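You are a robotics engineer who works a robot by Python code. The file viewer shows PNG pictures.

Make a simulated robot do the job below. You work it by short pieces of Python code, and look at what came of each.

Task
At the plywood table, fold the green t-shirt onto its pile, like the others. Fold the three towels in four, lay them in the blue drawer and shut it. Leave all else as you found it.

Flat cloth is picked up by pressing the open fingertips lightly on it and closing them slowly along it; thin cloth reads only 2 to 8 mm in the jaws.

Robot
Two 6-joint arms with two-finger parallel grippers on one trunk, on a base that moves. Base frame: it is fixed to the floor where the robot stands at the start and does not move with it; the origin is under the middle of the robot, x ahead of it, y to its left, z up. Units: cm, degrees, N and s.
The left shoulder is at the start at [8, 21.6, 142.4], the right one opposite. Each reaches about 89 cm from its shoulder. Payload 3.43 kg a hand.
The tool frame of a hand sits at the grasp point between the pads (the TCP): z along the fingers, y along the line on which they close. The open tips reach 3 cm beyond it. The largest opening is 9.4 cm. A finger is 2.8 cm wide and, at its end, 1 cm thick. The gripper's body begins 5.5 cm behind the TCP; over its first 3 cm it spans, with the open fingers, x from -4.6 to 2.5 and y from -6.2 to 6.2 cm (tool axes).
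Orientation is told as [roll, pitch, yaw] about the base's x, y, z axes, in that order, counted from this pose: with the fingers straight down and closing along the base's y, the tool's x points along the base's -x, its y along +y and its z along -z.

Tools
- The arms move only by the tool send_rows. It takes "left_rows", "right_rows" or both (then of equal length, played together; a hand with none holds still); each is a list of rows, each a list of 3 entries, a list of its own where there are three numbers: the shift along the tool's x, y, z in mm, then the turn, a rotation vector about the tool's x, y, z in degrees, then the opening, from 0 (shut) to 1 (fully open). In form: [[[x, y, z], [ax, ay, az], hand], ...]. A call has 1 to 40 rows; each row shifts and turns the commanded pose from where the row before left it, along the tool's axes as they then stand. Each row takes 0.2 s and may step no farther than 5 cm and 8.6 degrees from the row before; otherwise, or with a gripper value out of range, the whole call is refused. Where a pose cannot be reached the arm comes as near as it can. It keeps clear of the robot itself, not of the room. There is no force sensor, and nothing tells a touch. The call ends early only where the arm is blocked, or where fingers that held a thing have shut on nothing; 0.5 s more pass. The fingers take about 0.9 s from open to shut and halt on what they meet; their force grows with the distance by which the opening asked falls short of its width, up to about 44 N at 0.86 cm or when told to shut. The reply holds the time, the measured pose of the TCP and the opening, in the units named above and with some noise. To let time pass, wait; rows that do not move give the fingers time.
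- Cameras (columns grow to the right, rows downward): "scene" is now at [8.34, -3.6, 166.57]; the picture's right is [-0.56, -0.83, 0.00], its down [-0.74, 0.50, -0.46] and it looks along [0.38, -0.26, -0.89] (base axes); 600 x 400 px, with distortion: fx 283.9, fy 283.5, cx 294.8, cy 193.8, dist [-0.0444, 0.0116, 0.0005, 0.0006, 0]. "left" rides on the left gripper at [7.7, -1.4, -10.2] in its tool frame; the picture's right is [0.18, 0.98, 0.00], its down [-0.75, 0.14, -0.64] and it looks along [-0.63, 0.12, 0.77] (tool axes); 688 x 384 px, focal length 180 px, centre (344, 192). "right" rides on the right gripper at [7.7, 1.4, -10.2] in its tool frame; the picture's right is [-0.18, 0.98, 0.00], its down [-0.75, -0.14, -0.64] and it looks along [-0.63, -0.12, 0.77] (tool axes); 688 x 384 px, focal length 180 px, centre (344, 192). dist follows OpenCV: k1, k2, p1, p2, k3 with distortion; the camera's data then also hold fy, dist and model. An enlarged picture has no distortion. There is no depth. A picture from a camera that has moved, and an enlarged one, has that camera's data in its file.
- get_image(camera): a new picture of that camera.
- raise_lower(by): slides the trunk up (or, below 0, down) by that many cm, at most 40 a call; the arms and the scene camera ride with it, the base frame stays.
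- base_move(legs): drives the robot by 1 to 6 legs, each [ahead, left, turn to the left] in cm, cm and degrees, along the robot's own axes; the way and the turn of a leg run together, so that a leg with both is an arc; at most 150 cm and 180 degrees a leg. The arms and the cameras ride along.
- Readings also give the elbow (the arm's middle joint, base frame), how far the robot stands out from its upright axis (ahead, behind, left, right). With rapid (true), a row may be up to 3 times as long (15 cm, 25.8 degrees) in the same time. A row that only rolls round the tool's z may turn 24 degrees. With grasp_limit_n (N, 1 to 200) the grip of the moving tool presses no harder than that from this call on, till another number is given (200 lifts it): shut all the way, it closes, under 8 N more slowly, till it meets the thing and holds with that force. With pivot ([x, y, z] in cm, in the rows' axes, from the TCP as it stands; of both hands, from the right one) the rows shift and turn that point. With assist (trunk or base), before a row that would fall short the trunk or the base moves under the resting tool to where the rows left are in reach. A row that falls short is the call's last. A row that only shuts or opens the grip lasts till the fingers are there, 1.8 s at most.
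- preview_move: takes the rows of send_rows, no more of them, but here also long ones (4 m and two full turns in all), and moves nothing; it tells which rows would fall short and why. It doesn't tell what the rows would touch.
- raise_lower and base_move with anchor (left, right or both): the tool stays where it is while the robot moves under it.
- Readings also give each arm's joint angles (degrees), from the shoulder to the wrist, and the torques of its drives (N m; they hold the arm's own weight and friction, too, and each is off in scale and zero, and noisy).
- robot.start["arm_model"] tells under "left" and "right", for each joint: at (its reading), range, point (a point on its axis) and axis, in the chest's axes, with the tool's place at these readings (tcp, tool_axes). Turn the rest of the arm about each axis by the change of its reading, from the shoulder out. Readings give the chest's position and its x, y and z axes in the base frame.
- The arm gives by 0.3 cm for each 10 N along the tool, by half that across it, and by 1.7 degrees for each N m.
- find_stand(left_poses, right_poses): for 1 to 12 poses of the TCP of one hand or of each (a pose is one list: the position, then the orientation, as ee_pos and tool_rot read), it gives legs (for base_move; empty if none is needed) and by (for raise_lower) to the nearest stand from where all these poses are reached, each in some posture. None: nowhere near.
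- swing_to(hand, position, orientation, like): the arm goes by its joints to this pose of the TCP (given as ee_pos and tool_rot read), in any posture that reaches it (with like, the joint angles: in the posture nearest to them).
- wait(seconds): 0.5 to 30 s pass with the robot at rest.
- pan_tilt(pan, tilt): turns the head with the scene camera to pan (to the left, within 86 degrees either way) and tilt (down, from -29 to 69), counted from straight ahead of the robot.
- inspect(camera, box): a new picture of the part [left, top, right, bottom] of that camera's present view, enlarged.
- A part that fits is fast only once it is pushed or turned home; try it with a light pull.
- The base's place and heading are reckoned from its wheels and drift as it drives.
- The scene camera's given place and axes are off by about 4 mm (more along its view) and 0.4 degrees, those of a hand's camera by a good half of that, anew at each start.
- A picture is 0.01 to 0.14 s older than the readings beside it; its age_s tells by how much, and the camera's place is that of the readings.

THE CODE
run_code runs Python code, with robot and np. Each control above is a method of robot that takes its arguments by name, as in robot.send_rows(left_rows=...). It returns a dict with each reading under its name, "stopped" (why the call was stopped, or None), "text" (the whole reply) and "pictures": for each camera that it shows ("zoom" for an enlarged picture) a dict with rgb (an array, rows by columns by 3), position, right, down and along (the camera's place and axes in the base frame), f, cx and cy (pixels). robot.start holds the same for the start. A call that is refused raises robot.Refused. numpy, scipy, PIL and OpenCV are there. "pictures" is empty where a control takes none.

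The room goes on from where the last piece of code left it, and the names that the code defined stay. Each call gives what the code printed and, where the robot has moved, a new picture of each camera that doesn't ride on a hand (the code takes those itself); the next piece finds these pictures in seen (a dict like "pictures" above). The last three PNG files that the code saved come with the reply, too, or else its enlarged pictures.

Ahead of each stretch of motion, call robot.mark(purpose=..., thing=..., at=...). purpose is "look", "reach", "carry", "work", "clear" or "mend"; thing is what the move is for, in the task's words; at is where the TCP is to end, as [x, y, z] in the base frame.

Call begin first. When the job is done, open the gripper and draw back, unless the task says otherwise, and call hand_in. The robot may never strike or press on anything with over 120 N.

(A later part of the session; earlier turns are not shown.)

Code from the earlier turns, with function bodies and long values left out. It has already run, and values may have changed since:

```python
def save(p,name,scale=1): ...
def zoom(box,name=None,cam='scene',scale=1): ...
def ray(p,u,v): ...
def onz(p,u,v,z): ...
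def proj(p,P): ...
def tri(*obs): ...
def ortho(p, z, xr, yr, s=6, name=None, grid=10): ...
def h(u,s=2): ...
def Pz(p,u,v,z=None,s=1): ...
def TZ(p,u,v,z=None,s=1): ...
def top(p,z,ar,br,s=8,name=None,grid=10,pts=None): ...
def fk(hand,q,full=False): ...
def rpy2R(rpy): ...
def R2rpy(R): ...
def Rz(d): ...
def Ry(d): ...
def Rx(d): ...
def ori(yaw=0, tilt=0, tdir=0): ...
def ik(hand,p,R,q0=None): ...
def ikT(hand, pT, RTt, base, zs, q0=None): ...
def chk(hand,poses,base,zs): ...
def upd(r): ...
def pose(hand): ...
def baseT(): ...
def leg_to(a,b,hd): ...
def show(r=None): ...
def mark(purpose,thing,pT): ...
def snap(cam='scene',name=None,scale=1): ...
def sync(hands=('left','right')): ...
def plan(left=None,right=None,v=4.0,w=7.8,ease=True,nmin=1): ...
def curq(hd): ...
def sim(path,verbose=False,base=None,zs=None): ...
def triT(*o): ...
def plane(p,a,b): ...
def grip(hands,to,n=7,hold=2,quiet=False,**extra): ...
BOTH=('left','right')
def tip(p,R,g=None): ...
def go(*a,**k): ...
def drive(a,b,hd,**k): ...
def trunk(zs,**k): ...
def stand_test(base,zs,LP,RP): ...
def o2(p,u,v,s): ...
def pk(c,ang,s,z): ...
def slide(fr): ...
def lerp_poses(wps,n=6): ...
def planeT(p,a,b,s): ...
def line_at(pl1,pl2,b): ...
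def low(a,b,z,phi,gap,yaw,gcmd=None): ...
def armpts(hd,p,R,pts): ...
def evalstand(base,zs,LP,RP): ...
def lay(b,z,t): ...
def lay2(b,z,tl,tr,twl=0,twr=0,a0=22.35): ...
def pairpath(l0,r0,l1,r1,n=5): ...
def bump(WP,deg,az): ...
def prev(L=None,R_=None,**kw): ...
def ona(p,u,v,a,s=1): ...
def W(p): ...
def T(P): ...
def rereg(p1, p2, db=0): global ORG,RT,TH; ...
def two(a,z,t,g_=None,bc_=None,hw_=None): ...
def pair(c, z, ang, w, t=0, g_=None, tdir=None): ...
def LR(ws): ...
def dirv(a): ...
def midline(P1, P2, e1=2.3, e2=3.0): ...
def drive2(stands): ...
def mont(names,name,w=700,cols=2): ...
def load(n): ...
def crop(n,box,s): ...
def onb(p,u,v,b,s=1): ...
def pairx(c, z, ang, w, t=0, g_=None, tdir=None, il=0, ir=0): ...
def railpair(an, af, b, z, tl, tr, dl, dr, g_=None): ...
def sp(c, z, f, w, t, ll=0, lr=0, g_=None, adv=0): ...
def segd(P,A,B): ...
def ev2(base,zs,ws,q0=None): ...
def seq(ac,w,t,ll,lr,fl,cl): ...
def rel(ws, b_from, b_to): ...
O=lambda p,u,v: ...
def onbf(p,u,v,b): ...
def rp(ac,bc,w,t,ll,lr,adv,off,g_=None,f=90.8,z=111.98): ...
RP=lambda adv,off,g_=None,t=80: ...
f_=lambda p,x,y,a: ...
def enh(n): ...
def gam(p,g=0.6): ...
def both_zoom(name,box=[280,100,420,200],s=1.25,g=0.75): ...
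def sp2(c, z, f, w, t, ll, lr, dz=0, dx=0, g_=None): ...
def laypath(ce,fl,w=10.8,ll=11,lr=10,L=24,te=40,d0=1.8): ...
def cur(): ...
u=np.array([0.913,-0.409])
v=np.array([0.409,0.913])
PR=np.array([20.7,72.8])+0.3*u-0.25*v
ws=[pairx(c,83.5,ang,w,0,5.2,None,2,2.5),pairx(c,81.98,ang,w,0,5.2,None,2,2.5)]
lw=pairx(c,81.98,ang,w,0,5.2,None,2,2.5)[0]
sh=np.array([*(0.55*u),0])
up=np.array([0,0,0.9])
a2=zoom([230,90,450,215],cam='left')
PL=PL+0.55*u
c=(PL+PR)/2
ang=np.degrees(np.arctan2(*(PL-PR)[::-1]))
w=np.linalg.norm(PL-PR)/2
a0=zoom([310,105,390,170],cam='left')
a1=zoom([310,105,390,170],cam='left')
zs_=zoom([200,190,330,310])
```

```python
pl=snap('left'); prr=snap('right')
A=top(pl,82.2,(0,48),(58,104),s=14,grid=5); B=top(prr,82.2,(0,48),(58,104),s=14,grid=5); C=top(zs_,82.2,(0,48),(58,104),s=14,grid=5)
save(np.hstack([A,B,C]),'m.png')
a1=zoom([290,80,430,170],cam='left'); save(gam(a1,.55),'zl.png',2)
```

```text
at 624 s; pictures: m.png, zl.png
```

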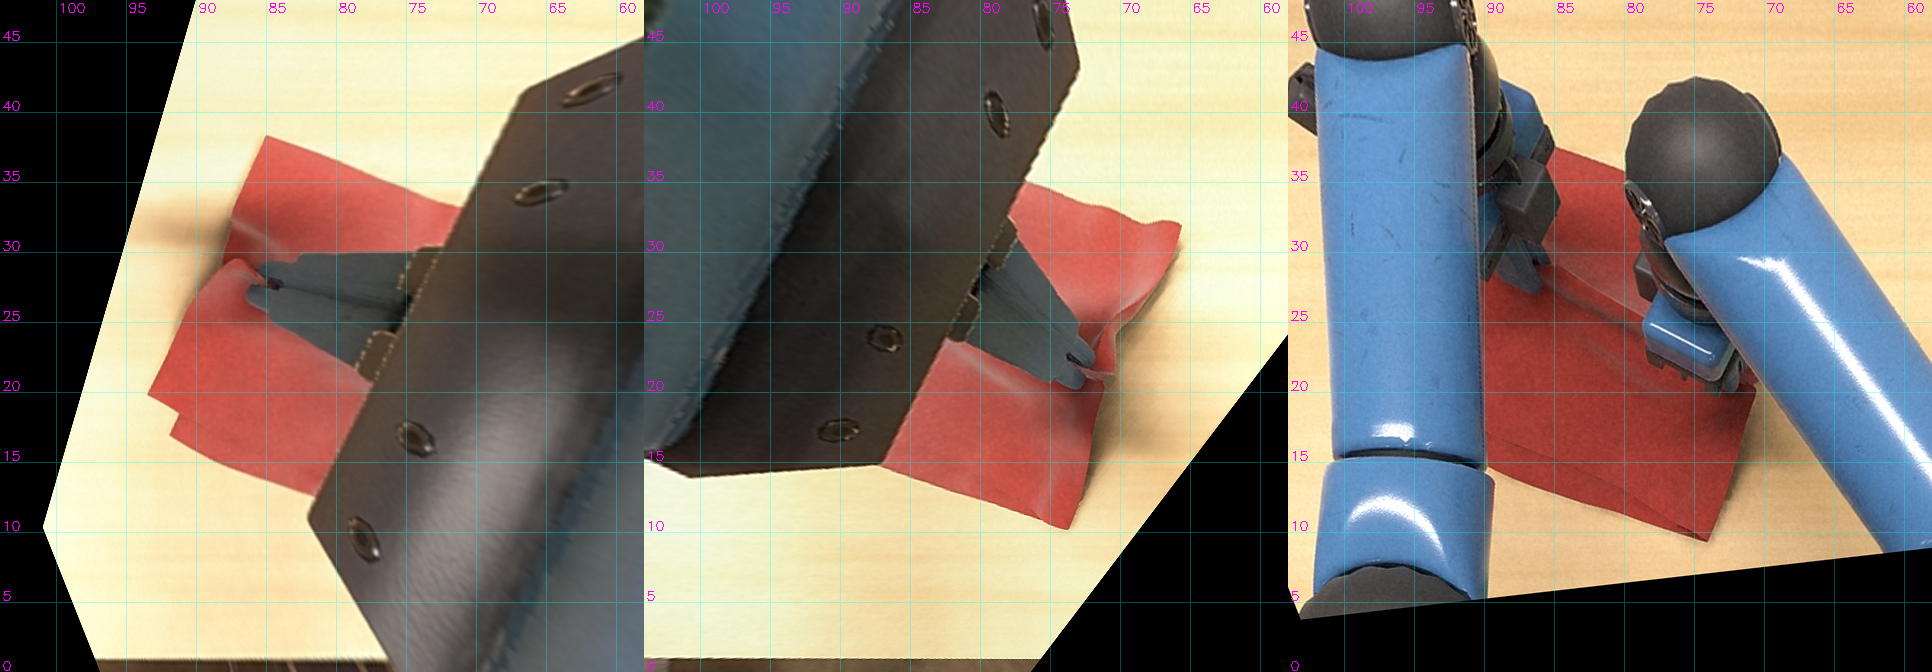

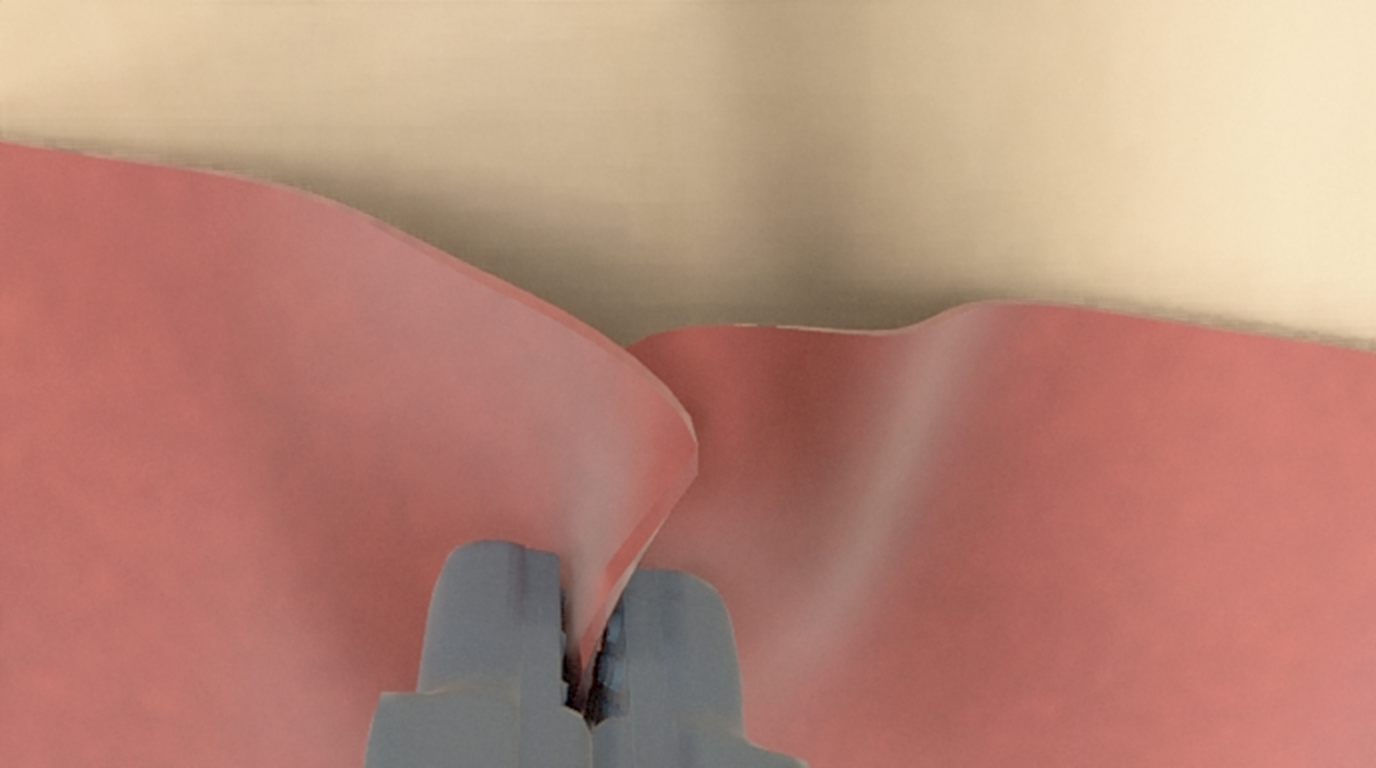

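```python
zA=zoom([200,60,480,215],cam='left')
go(*LR([pairx(c,87.7,ang,w,0,0,None,2,2.5)]),v=0.6)
zB,zC=both_zoom('zl.png',[200,60,480,215]);
A=top(zA,82.2,(10,44),(76,100),s=24,grid=2); B=top(zB,82.2,(10,44),(76,100),s=24,grid=2)
save(np.hstack([A,B]),'m.png')
zs_=zoom([200,190,330,310]); save(gam(zs_,0.8),'z.png',1.5)
```

```text
left at [27.7  86.1  90.67] off [ 0.01  0.1  -0.03] rot off 0.2 gap 0.4 tq [0.7, 17.06, 0.68, 6.85, -0.1, -0.07, 0.18]
right at [20.83 72.4  90.66] off [ 0.02  0.07 -0.04] rot off 0.1 gap 0.23 tq [0.41, 14.82, 0.25, 9.05, -0.03, -0.2, -0.05]
at 625 s; pictures: scene, zl.png, m.png, z.png
```

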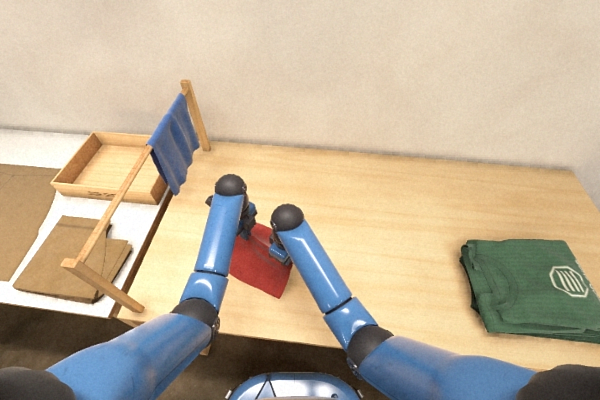

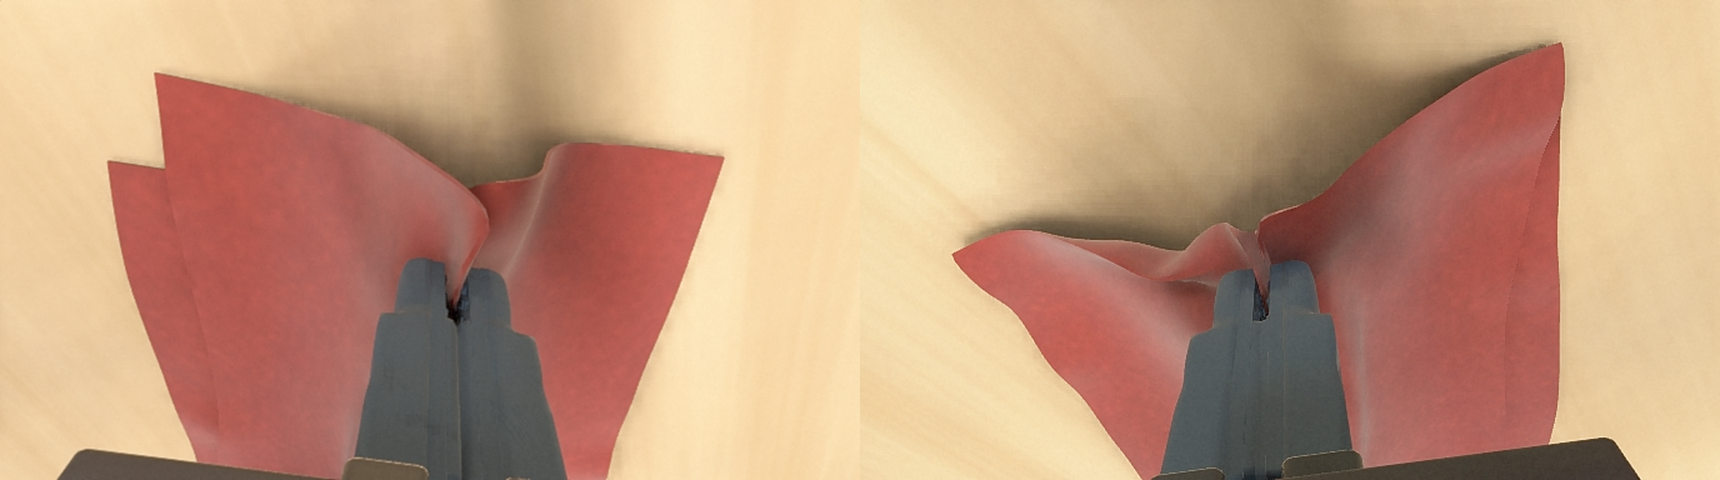

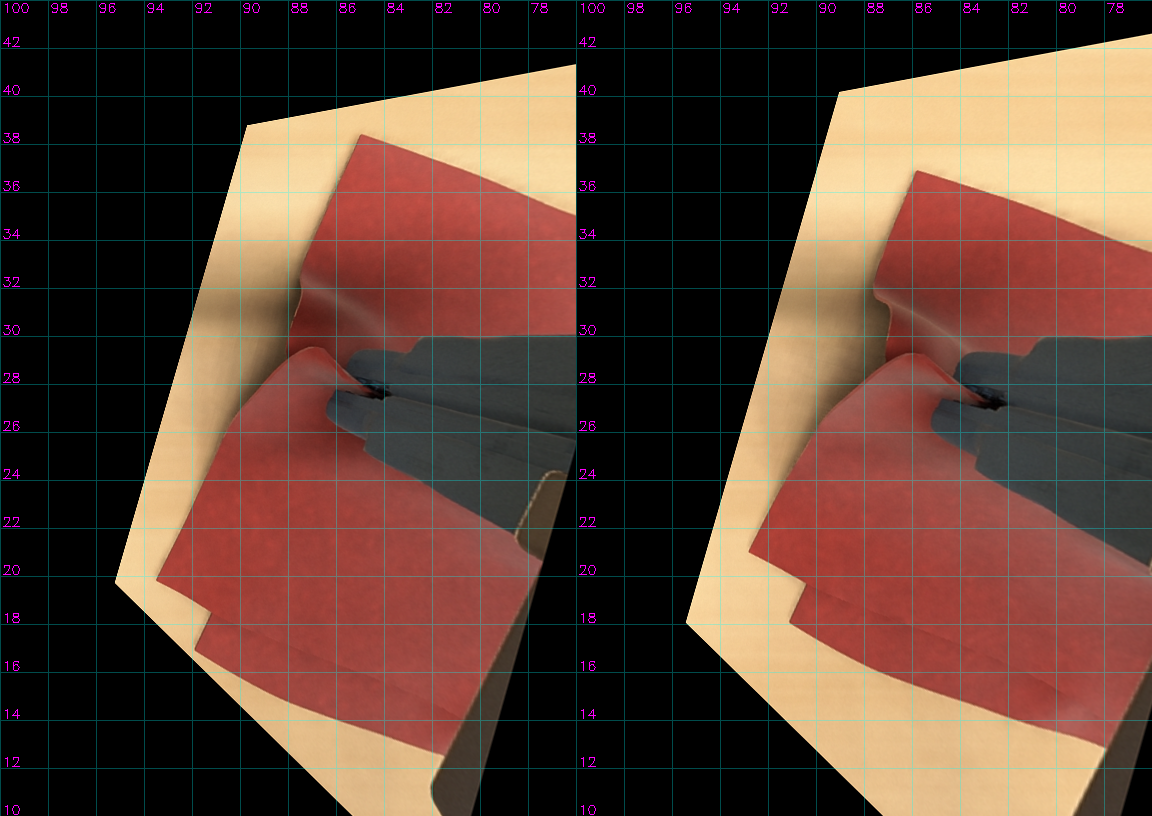

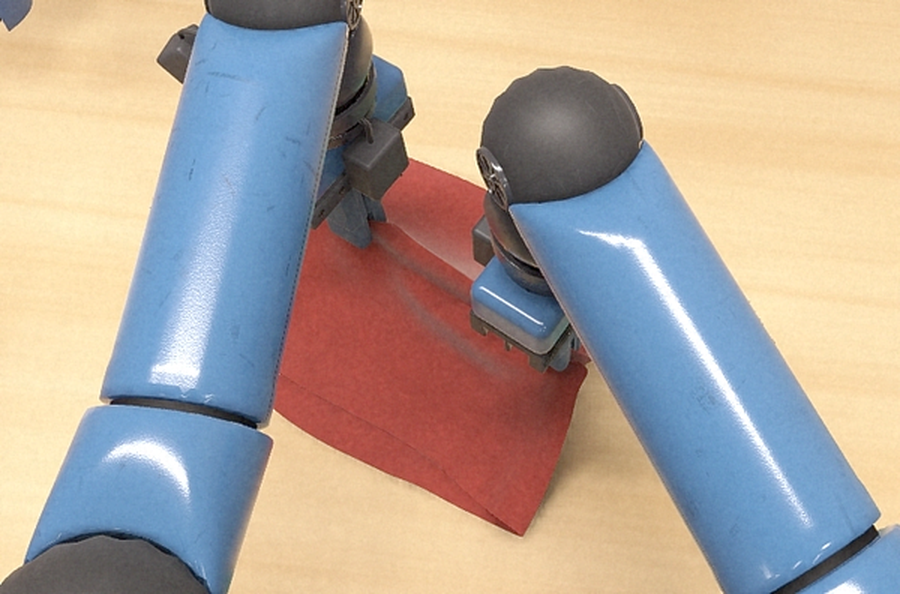

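```python
ws=[pairx(c,91.2,ang,w,3,0,None,2,2.5)]
go(*LR(ws),v=0.7)
zA=zB; zB,zC=both_zoom('zl.png',[200,60,480,215]);
A=top(zA,82.2,(10,44),(76,100),s=24,grid=2); B=top(zB,82.2,(10,44),(76,100),s=24,grid=2)
save(np.hstack([A,B]),'m.png')
zs_=zoom([200,190,330,310]); save(gam(zs_,0.8),'z.png',1.5)
```

```text
left at [27.53 86.2  94.17] off [-0.02  0.13 -0.02] rot off 0.2 gap 0.4 tq [1.07, 16.39, 0.55, 6.45, -0.07, 0.09, 0.12]
right at [20.66 72.49 94.23] off [-0.01  0.09  0.04] rot off 0.2 gap 0.23 tq [0.08, 13.75, 0.24, 9.16, -0.11, -0.16, 0.01]
at 628 s; pictures: scene, zl.png, m.png, z.png
```

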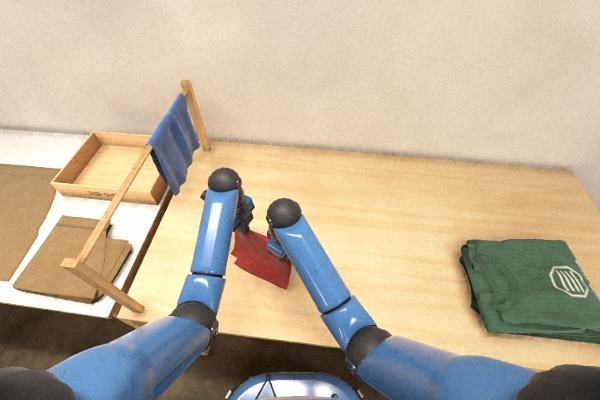

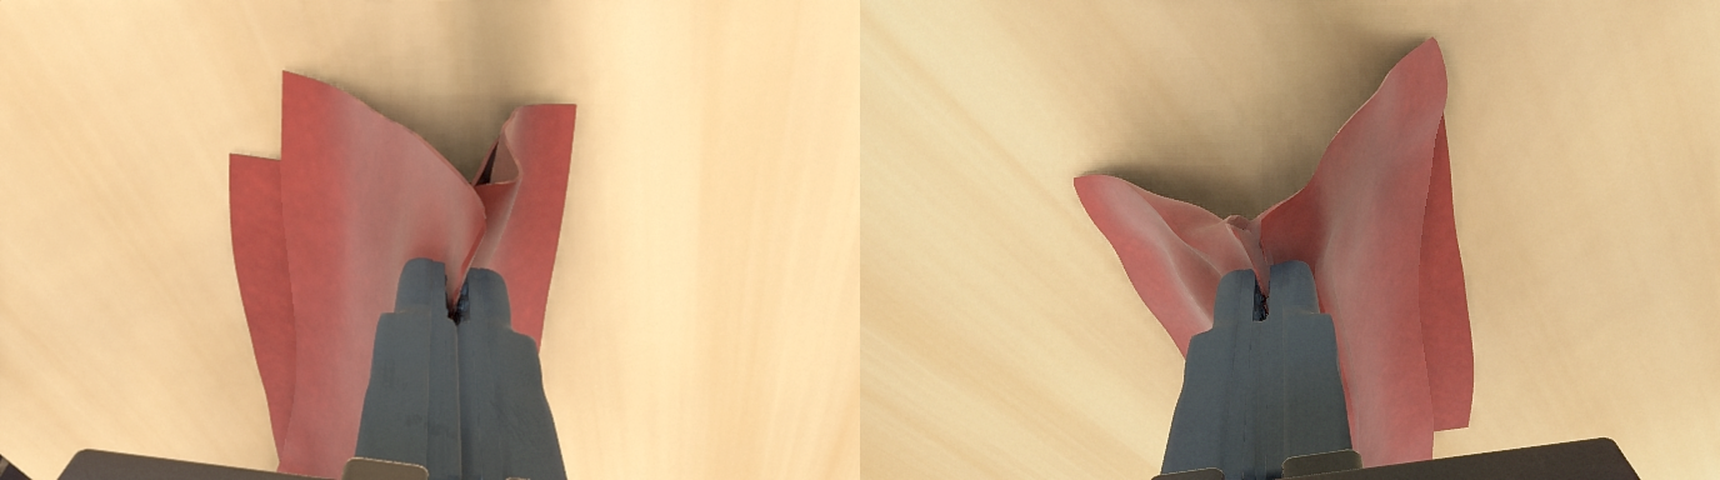

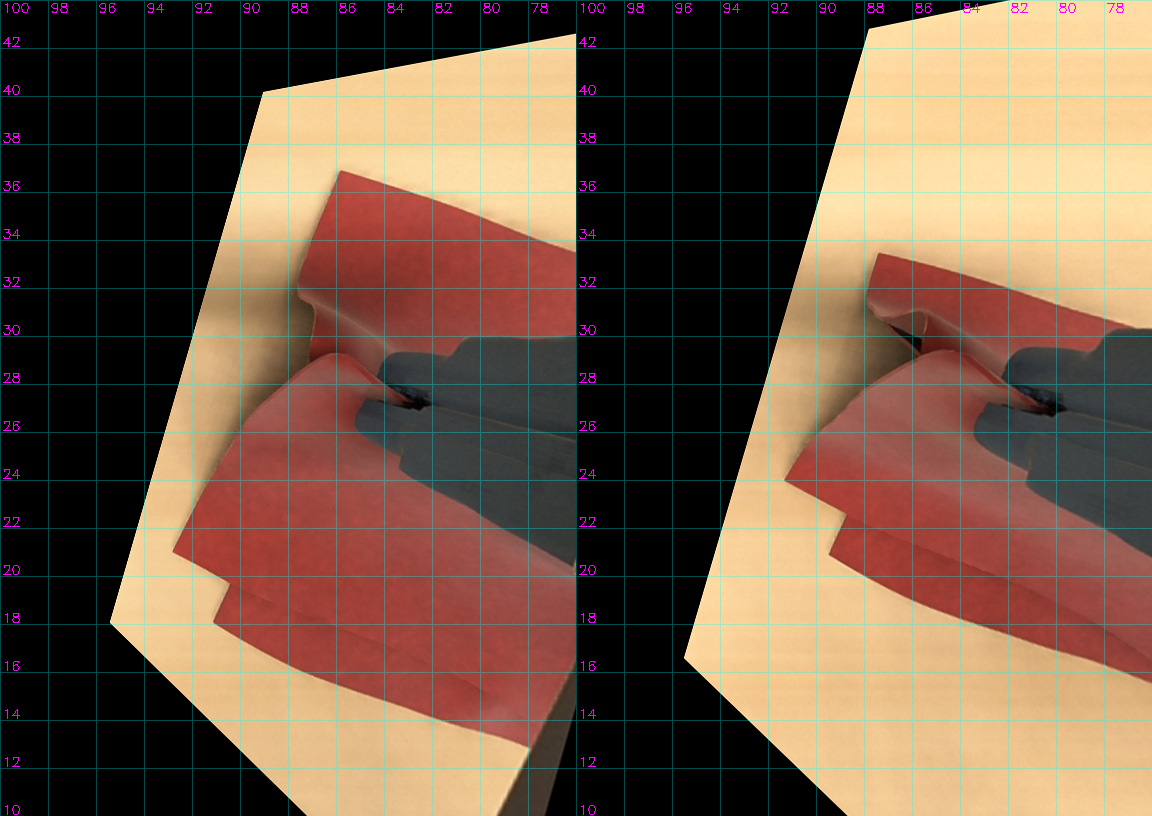

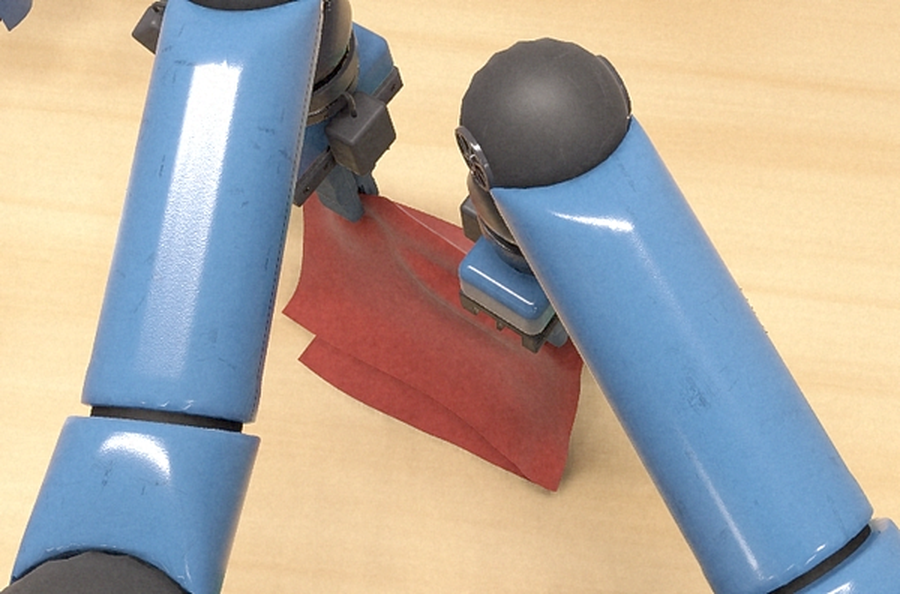

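```python
ws=[pairx(c+[-1,-0.5],97.3,ang+4,w,9,0,-5,2,2.5)]
print(ev2(baseT(),141,ws))
go(*LR(ws),v=0.9)
zB,zC=both_zoom('zl.png',[200,60,480,215]);
zs_=zoom([200,180,330,300]); save(gam(zs_,0.8),'z.png',1.5)
```

```text
(np.float64(0.0), np.float64(6.8), np.float64(16.4), np.float64(2.0), array([[  -7.,   17.,  104.,    3., -113., -111.,  -34.,   15.,  107.,
          -6., -113.,  -29.]]))
left at [ 25.76  85.89 100.23] off [ 0.02  0.12 -0.04] rot off 0.2 gap 0.4 tq [1.15, 15.24, 0.67, 6.14, -0.11, 0.2, 0.08]
right at [ 19.75  71.74 100.34] off [-0.08  0.09  0.09] rot off 0.2 gap 0.23 tq [0.13, 13.13, 0.3, 8.66, -0.21, 0.22, -0.01]
at 631 s; pictures: scene, zl.png, z.png
```

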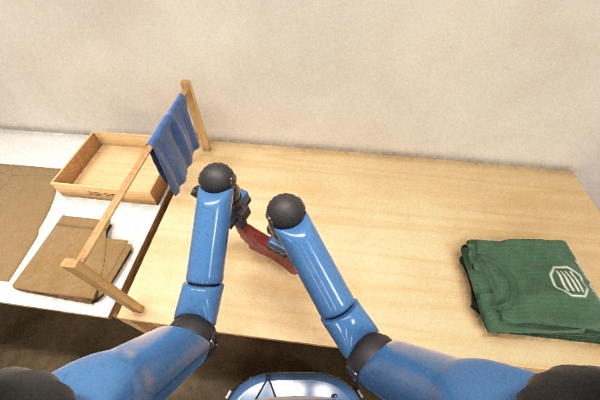

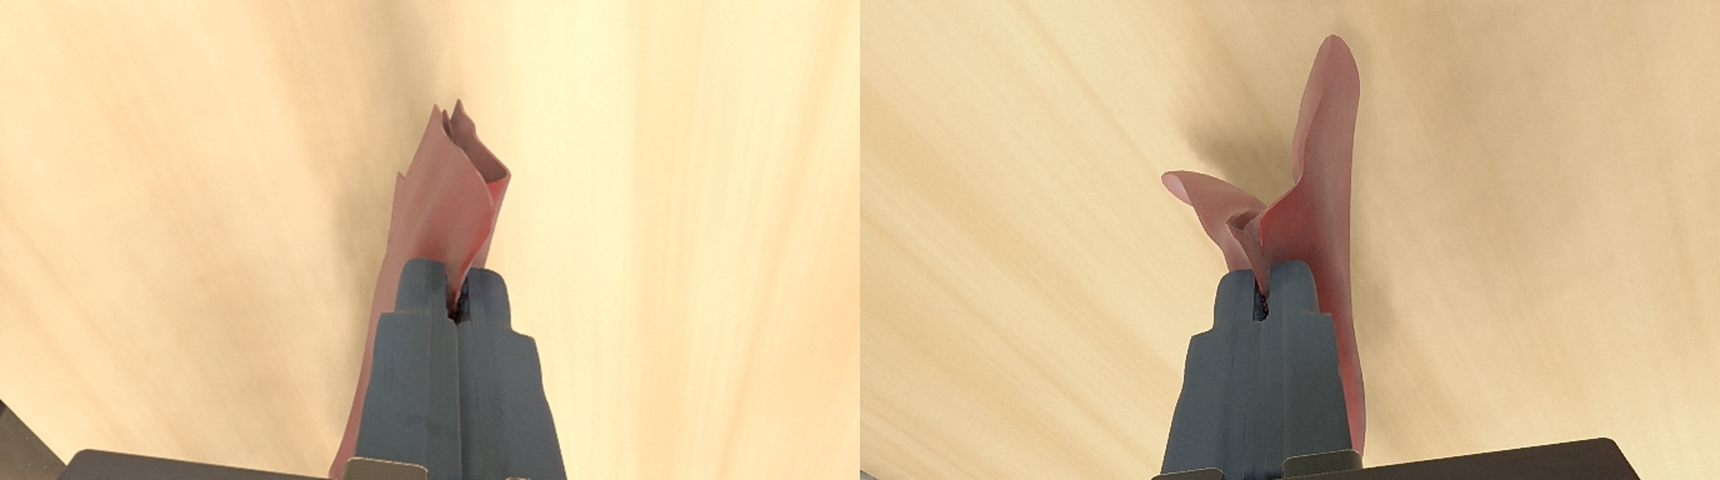

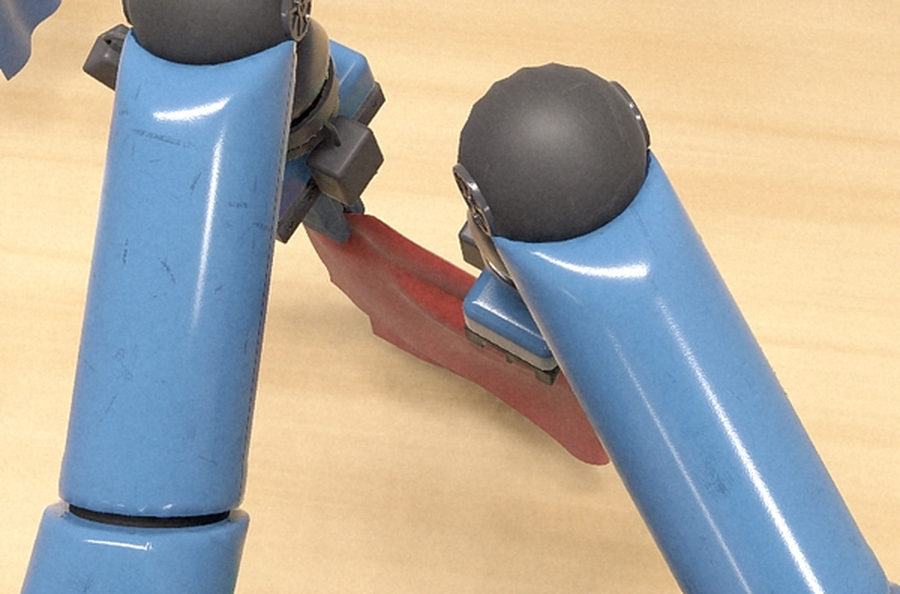

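```python
b=baseT(); hd_=b[2]; cc=b[:2]+38.7*np.array([np.cos(np.radians(hd_)),np.sin(np.radians(hd_))])
tgt=pairx(cc,97.5,hd_+90,w,18,0,hd_,2,2.5)
L,R=pairpath(*[(x[0],x[1]) for x in cur()],tgt[0],tgt[1],3)
print(ev2(baseT(),141,list(zip(L,R))))
mark('carry','red towel',(-33.3,-9,100))
go(L,R,v=2.5,w=5)
drive2([(-56,35,2),(-72,-9,0)]); show()
zB,zC=both_zoom('zl.png',[120,0,560,246]);
ps=zoom([200,170,400,340]); save(gam(ps,0.9),'z.png',2)
```

```text
(np.float64(0.0), np.float64(7.6), np.float64(18.7), np.float64(2.0), array([[ -11.,    8.,  116.,    2., -112.,  -97.,  -33.,    8.,  117.,
          -7., -113.,  -41.],
       [ -18.,   -0.,  126.,   -1., -111.,  -82.,  -31.,    0.,  125.,
          -8., -112.,  -52.],
       [ -29.,   -8.,  133.,   -7., -108.,  -64.,  -29.,   -8.,  133.,
          -7., -108.,  -64.]]))
left at [ 10.83  76.62 100.3 ] off [-0.02  0.09 -0.05] rot off 0.1 gap 0.4 tq [0.45, 6.47, 0.58, 6.53, -0.3, 0.38, 0.19]
right at [ 12.51  61.42 100.44] off [-0.1   0.08  0.09] rot off 0.2 gap 0.23 tq [-0.03, 6.58, 0.27, 8.38, -0.22, 0.37, -0.07]
base [-71.4  -7.9  -0.3]
left [-33.52  -0.37 100.38] rpy [ 17.9  -2.1 -89.9] gap 0.4 q [-29.0, -7.7, 0.0, 132.8, -7.2, -108.2, -63.7] tq [0.79, 6.97, 0.62, 6.08, -0.32, 0.26, 0.16]
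right [-33.6  -15.68 100.44] rpy [-17.8  -2.5  89.9] gap 0.23 q [-29.3, -7.5, 0.0, 132.7, -6.9, -108.4, -63.6] tq [0.59, 5.74, 0.21, 8.95, -0.12, 0.58, -0.1]
t 639.7 base [-71.4  -7.9  -0.3] zs 141.05 out [41.0, 39.0, 36.0, 37.0] head [0.1, 52.1]
at 640 s; pictures: scene, zl.png, z.png
```

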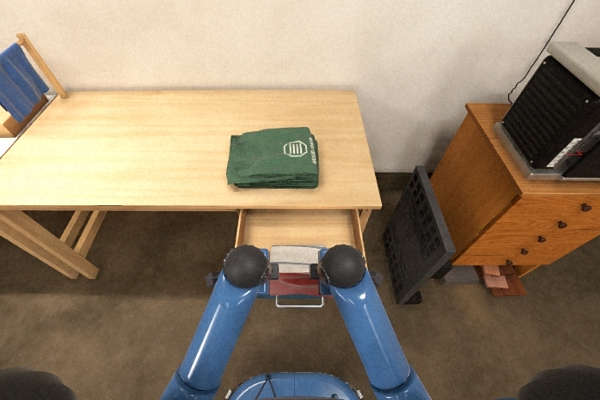

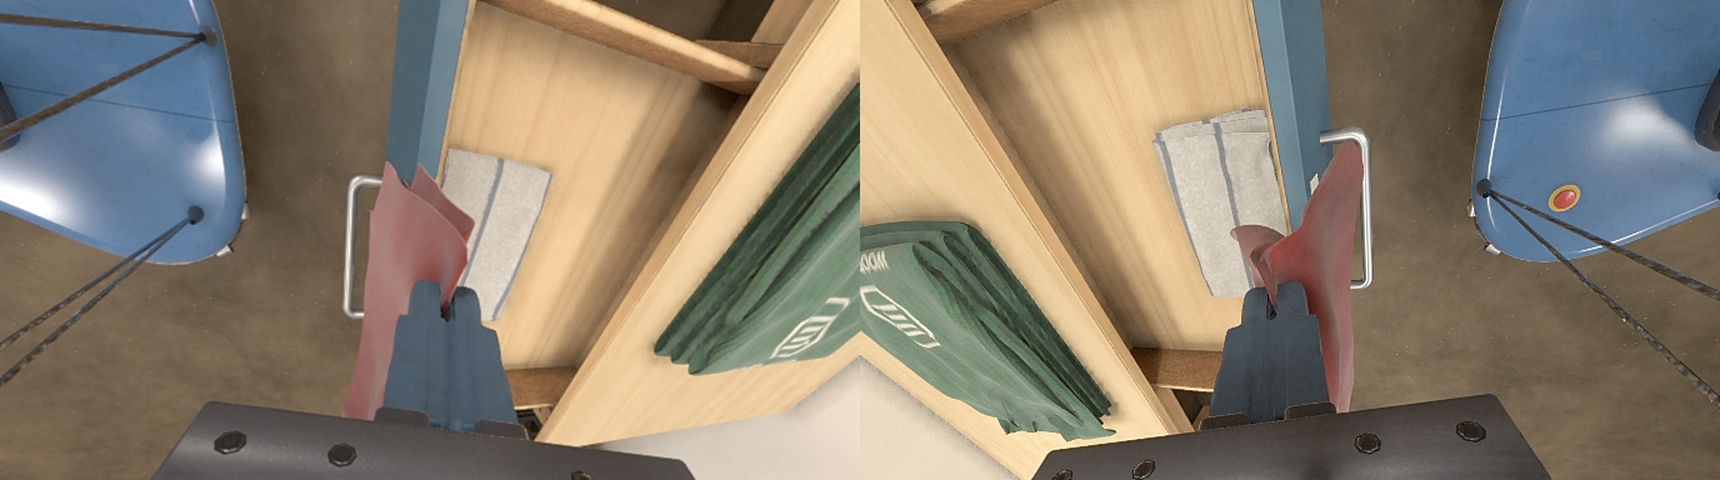

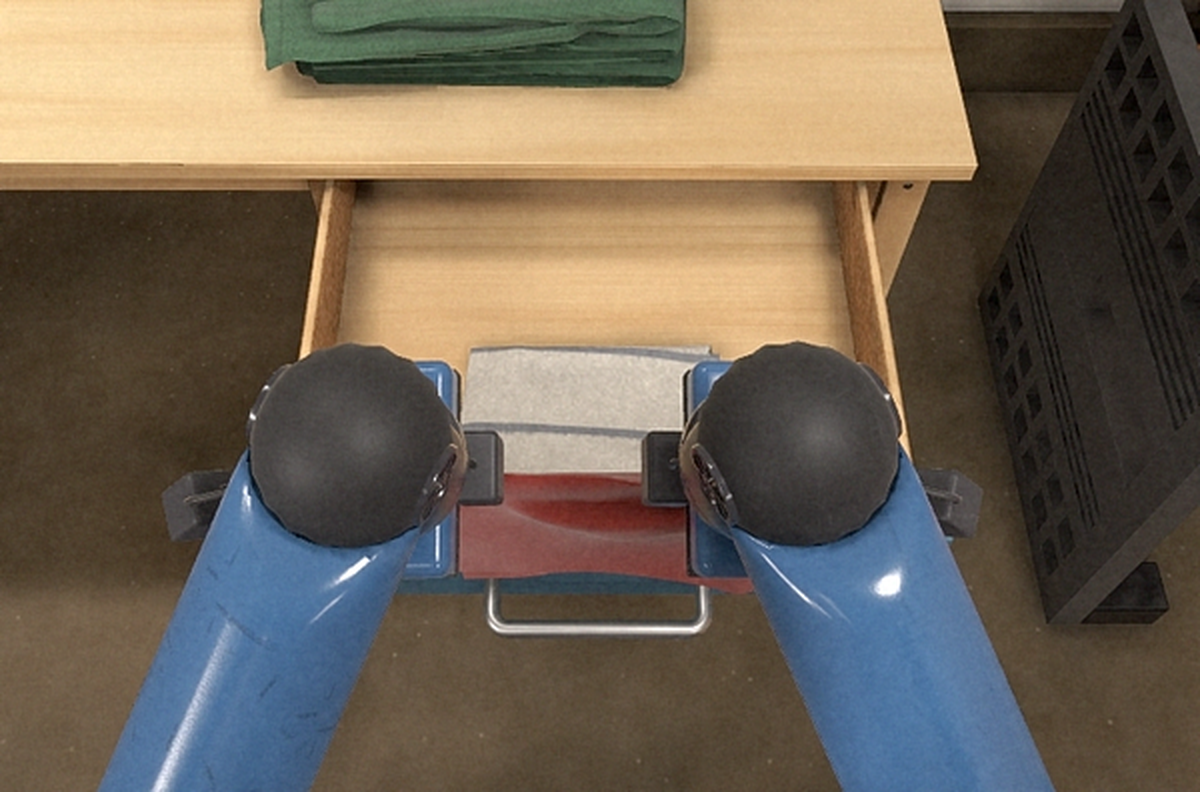

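```python
pl=snap('left'); prr=snap('right')
print('grey far-left',triT((zB,551/1.25,172/1.25),(zC,(1213-860)/1.25,296/1.25)))
print('grey far-right',triT((zB,497/1.25,321/1.25),(zC,(1154-860)/1.25,141/1.25)))
print('grey far-left scene',triT((zB,551/1.25,172/1.25),O(ps,470,348)))
print('handle',triT((zB,352/1.25,184/1.25),(zC,(1367-860)/1.25,282/1.25)),triT((zB,347/1.25,311/1.25),(zC,(1362-860)/1.25,135/1.25)))
A=top(pl,70.8,(-36,4),(-34,16),s=13,grid=5); B=top(prr,70.8,(-36,4),(-34,16),s=13,grid=5)
A2=top(pl,79.4,(-36,4),(-34,16),s=13,grid=5); B2=top(prr,79.4,(-36,4),(-34,16),s=13,grid=5)
save(np.vstack([np.hstack([A,B]),np.hstack([A2,B2])]),'m.png',1.2)
```

```text
grey far-left (array([-9.46,  0.52, 69.21]), [0.11, 0.11])
grey far-right (array([-10.4 , -19.59,  70.72]), [0.09, 0.09])
grey far-left scene (array([-10.39,   0.67,  70.21]), [0.09, 0.09])
handle (array([-32.64,  -2.65,  72.13]), [0.18, 0.18]) (array([-32.7 , -17.05,  71.9 ]), [0.17, 0.17])
at 640 s; pictures: m.png
```

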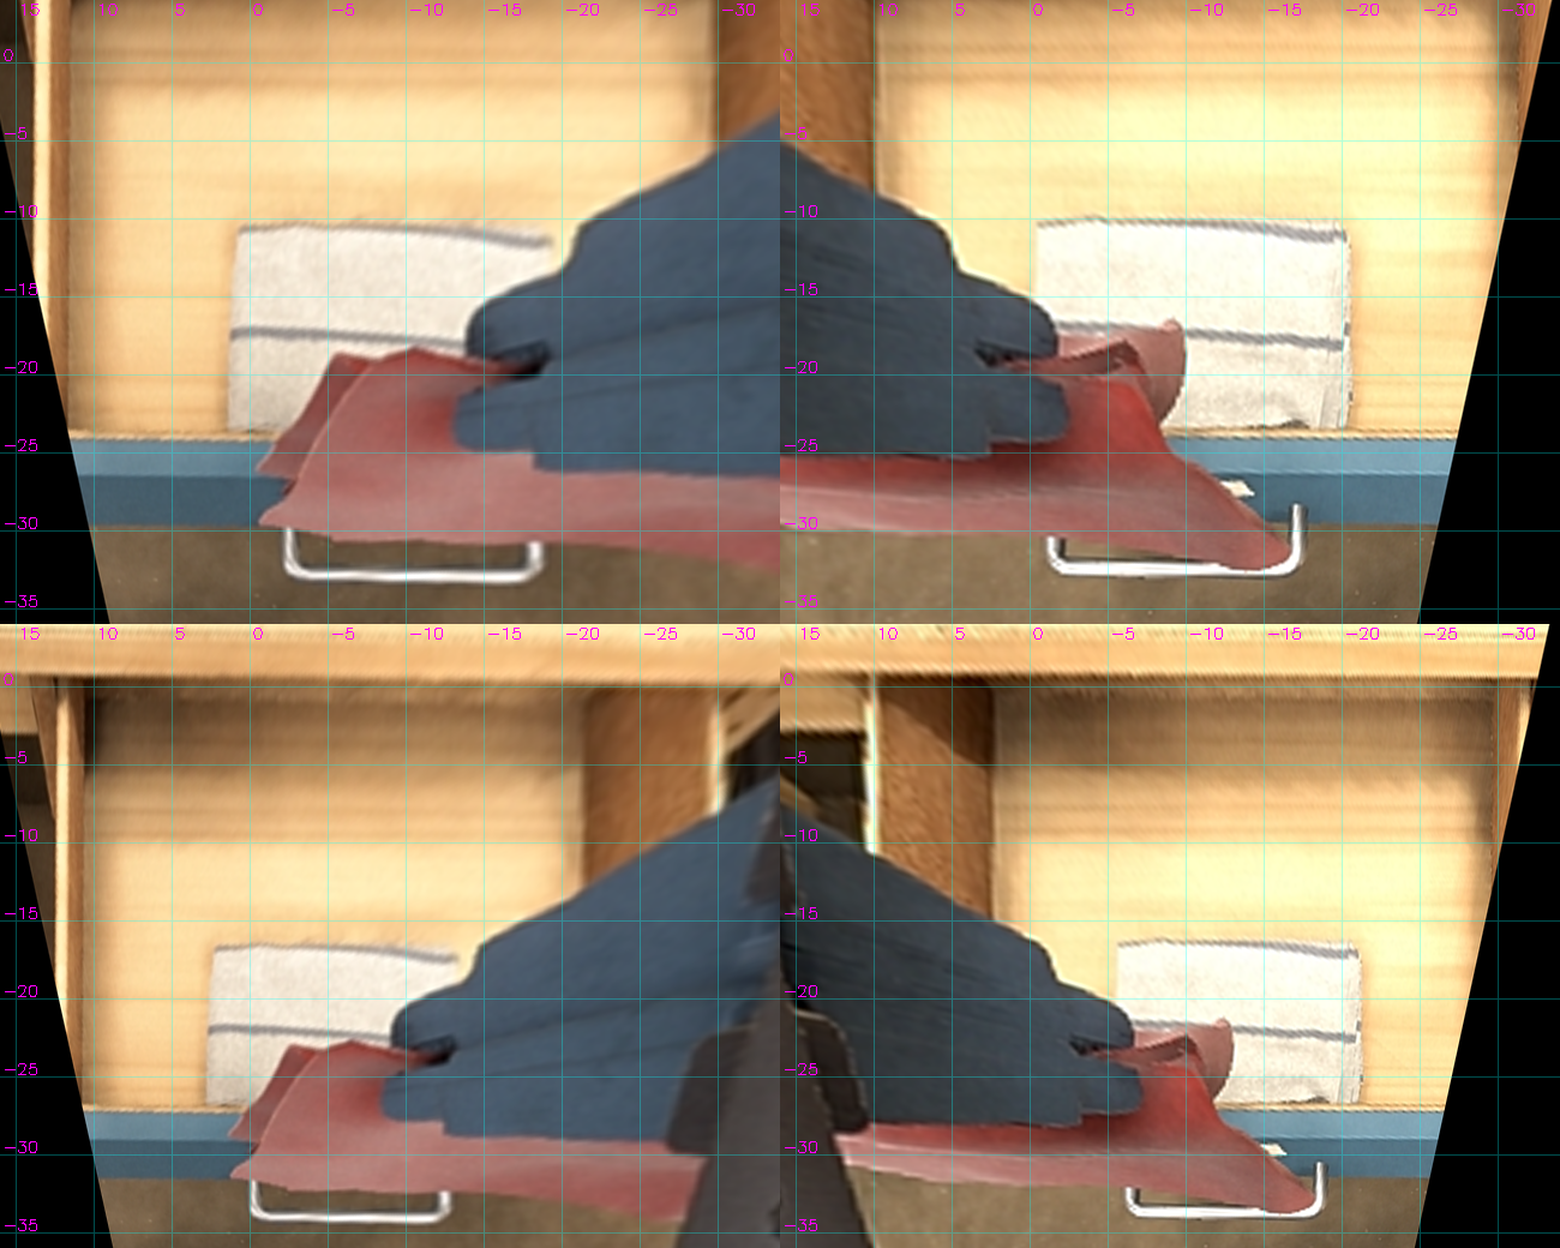

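```python
for z in (84,86,88): print(z,TZ(zC,(1233-860),231,z,1.25),TZ(zC,(1350-860),143,z,1.25),TZ(zB,417,163,z,1.25),TZ(zB,388,163,z,1.25))
ps=zoom([262,262,332,308]); save(gam(ps,0.7),'z.png',2)
print(triT(O(ps,0,0),O(ps,0,0)) if 0 else '')
```

```text
84 [-23.9 -14.2  84. ] [-33.5 -18.9  84. ] [-30.4   2.4  84. ] [-32.3   2.1  84. ]
86 [-25. -15.  86.] [-33.9 -19.2  86. ] [-31.    2.8  86. ] [-32.7   2.6  86. ]
88 [-26.1 -15.7  88. ] [-34.2 -19.6  88. ] [-31.6   3.2  88. ] [-33.2   3.   88. ]
at 640 s; pictures: z.png
```

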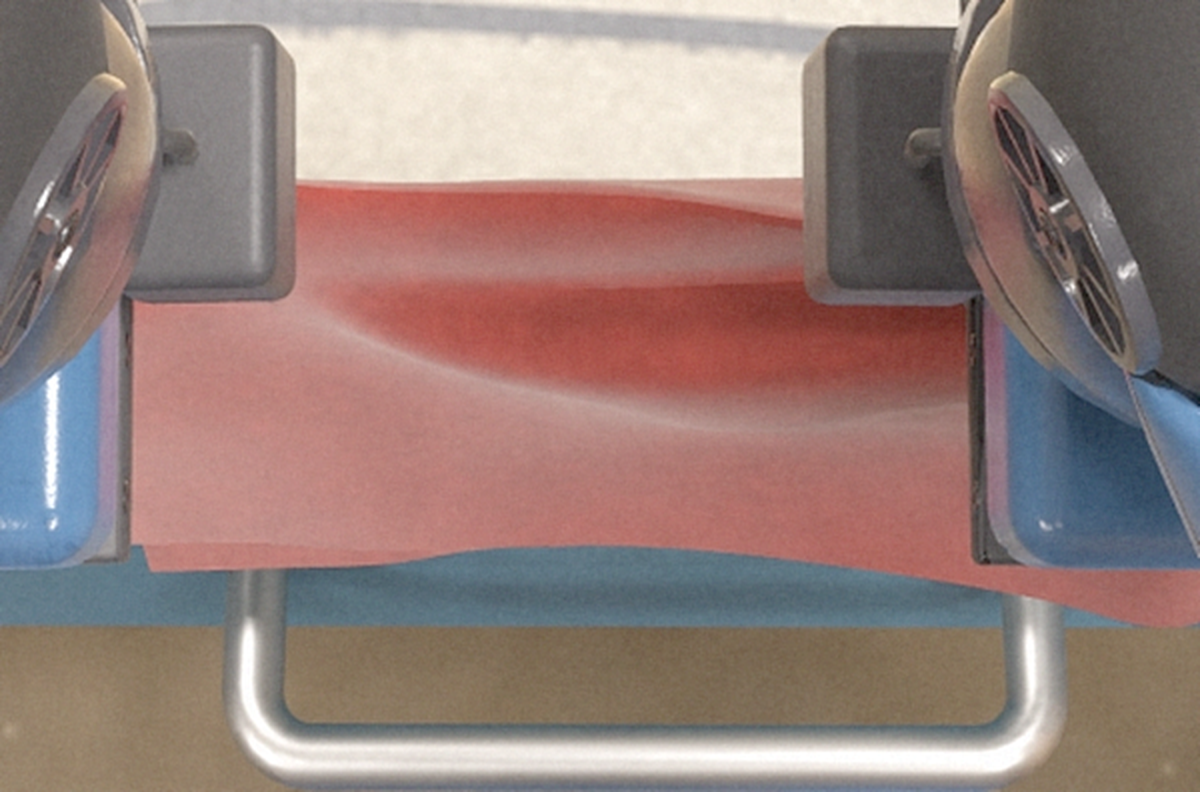

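```python
DB=-10.1
dp=lambda a,z,t,g_=0:pairx((a,DB),z,90,w,t,g_,0,2,2.5)
for a,z,t in ((-38.5,97.5,24),(-38.5,95,20),(-38.5,93,16)):
    x=dp(a,z,t); print(a,z,t,ev2(baseT(),141,[x]))
    rows,_=plan([x[0]],[x[1]]); print(robot.preview_move(**{k+'_rows':v for k,v in rows.items()})['text'][:300])
lay=[dp(-33,86.3,16),dp(-28,84.3,14),dp(-22.5,80.2,10),dp(-18.8,76,6),dp(-15.2,73.4,1),dp(-11.7,72.0,-4)]
for zs in (131,133): print(zs,ev2(baseT(),zs,lay))
```

```text
-38.5 97.5 24 (np.float64(0.0), np.float64(7.5), np.float64(109.8), np.float64(4.0), array([[ -45.,  -17.,  139.,  -16., -103.,  -50.,  -35.,  -22.,  143.,
         -12.,  -99.,  -58.]]))
every row is in reach
-38.5 95 20 (np.float64(0.0), np.float64(7.6), np.float64(110.1), np.float64(9.0), array([[ -42.,  -17.,  135.,  -12., -102.,  -51.,  -33.,  -21.,  138.,
          -9.,  -99.,  -60.]]))
every row is in reach
-38.5 93 16 (np.float64(0.0), np.float64(7.6), np.float64(110.5), np.float64(12.0), array([[ -40.,  -16.,  131.,   -9., -102.,  -53.,  -31.,  -20.,  135.,
          -6., -100.,  -61.]]))
every row is in reach
131 (np.float64(0.0), np.float64(7.6), np.float64(103.5), np.float64(7.0), array([[ -33.,   -6.,  129.,   -7., -108.,  -60.,  -25.,   -9.,  132.,
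          -5., -107.,  -67.],
       [ -27.,    0.,  119.,   -5., -106.,  -64.,  -20.,   -2.,  122.,
          -3., -105.,  -71.],
       [ -22.,    8.,  102.,   -2., -100.,  -68.,  -17.,    6.,  105.,
          -0., -101.,  -74.],
       [ -20.,   15.,   86.,   -0.,  -95.,  -70.,  -15.,   13.,   89.,
           1.,  -95.,  -75.],
       [ -18.,   24.,   68.,    2.,  -90.,  -72.,  -13.,   22.,   71.,
           2.,  -91.,  -77.],
       [ -16.,   37.,   44.,    3.,  -84.,  -74.,  -12.,   35.,   48.,
           3.,  -86.,  -79.]]))
133 (np.float64(0.0), np.float64(7.6), np.float64(103.5), np.float64(10.0), array([[ -33.,   -8.,  127.,   -7., -105.,  -60.,  -25.,  -11.,  130.,
          -4., -103.,  -67.],
       [ -27.,   -1.,  116.,   -5., -102.,  -64.,  -20.,   -3.,  119.,
          -3., -102.,  -71.],
       [ -22.,    8.,   99.,   -2.,  -97.,  -68.,  -17.,    5.,  102.,
          -0.,  -97.,  -74.],
       [ -20.,   15.,   83.,   -0.,  -91.,  -70.,  -15.,   13.,   85.,
           1.,  -92.,  -75.],
       [ -18.,   25.,   63.,    2.,  -86.,  -72.,  -13.,   23.,   66.,
           2.,  -88.,  -77.],
       [ -16.,   39.,   36.,    3.,  -78.,  -75.,  -12.,   36.,   41.,
           3.,  -81.,  -79.]]))
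at 640 s; pictures: scene
```

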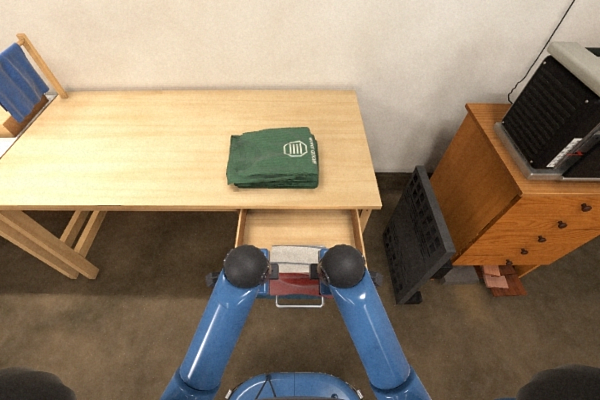

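```python
mark('carry','red towel',(-11.7,-10,75))
x=dp(-38.5,96.2,20); go([x[0]],[x[1]],v=1.8)
trunk(132)
zB,zC=both_zoom('zr.png',[120,0,560,246]);
go(*LR([dp(-33,86.6,16),dp(-28,84.3,14),dp(-23.5,81,11)]),v=1.6)
zB,zC=both_zoom('zl.png',[120,0,560,246]);
ps=zoom([240,235,350,315]); save(gam(ps,0.8),'z.png',2)
```

```text
left at [-39.47  -2.32  98.99] off [ 0.06  0.15 -0.03] rot off 0.3 gap 0.4 tq [1.56, 4.76, 0.59, 6.2, -0.28, 0.16, 0.07]
right at [-39.49 -17.69  98.99] off [ 0.03  0.06 -0.03] rot off 0.1 gap 0.23 tq [-0.08, 1.82, 0.31, 9.51, -0.32, 0.6, -0.04]
zs 132.0
left at [-24.16  -2.5   83.78] off [-0.09 -0.04 -0.16] rot off 0.1 gap 0.4 tq [0.64, 11.49, 0.57, 6.91, -0.24, 0.25, 0.17]
right at [-24.13 -17.77  83.83] off [-0.05 -0.01 -0.11] rot off 0.3 gap 0.23 tq [0.31, 10.81, 0.23, 8.92, -0.14, 0.39, -0.09]
at 649 s; pictures: scene, zr.png, zl.png, z.png
```

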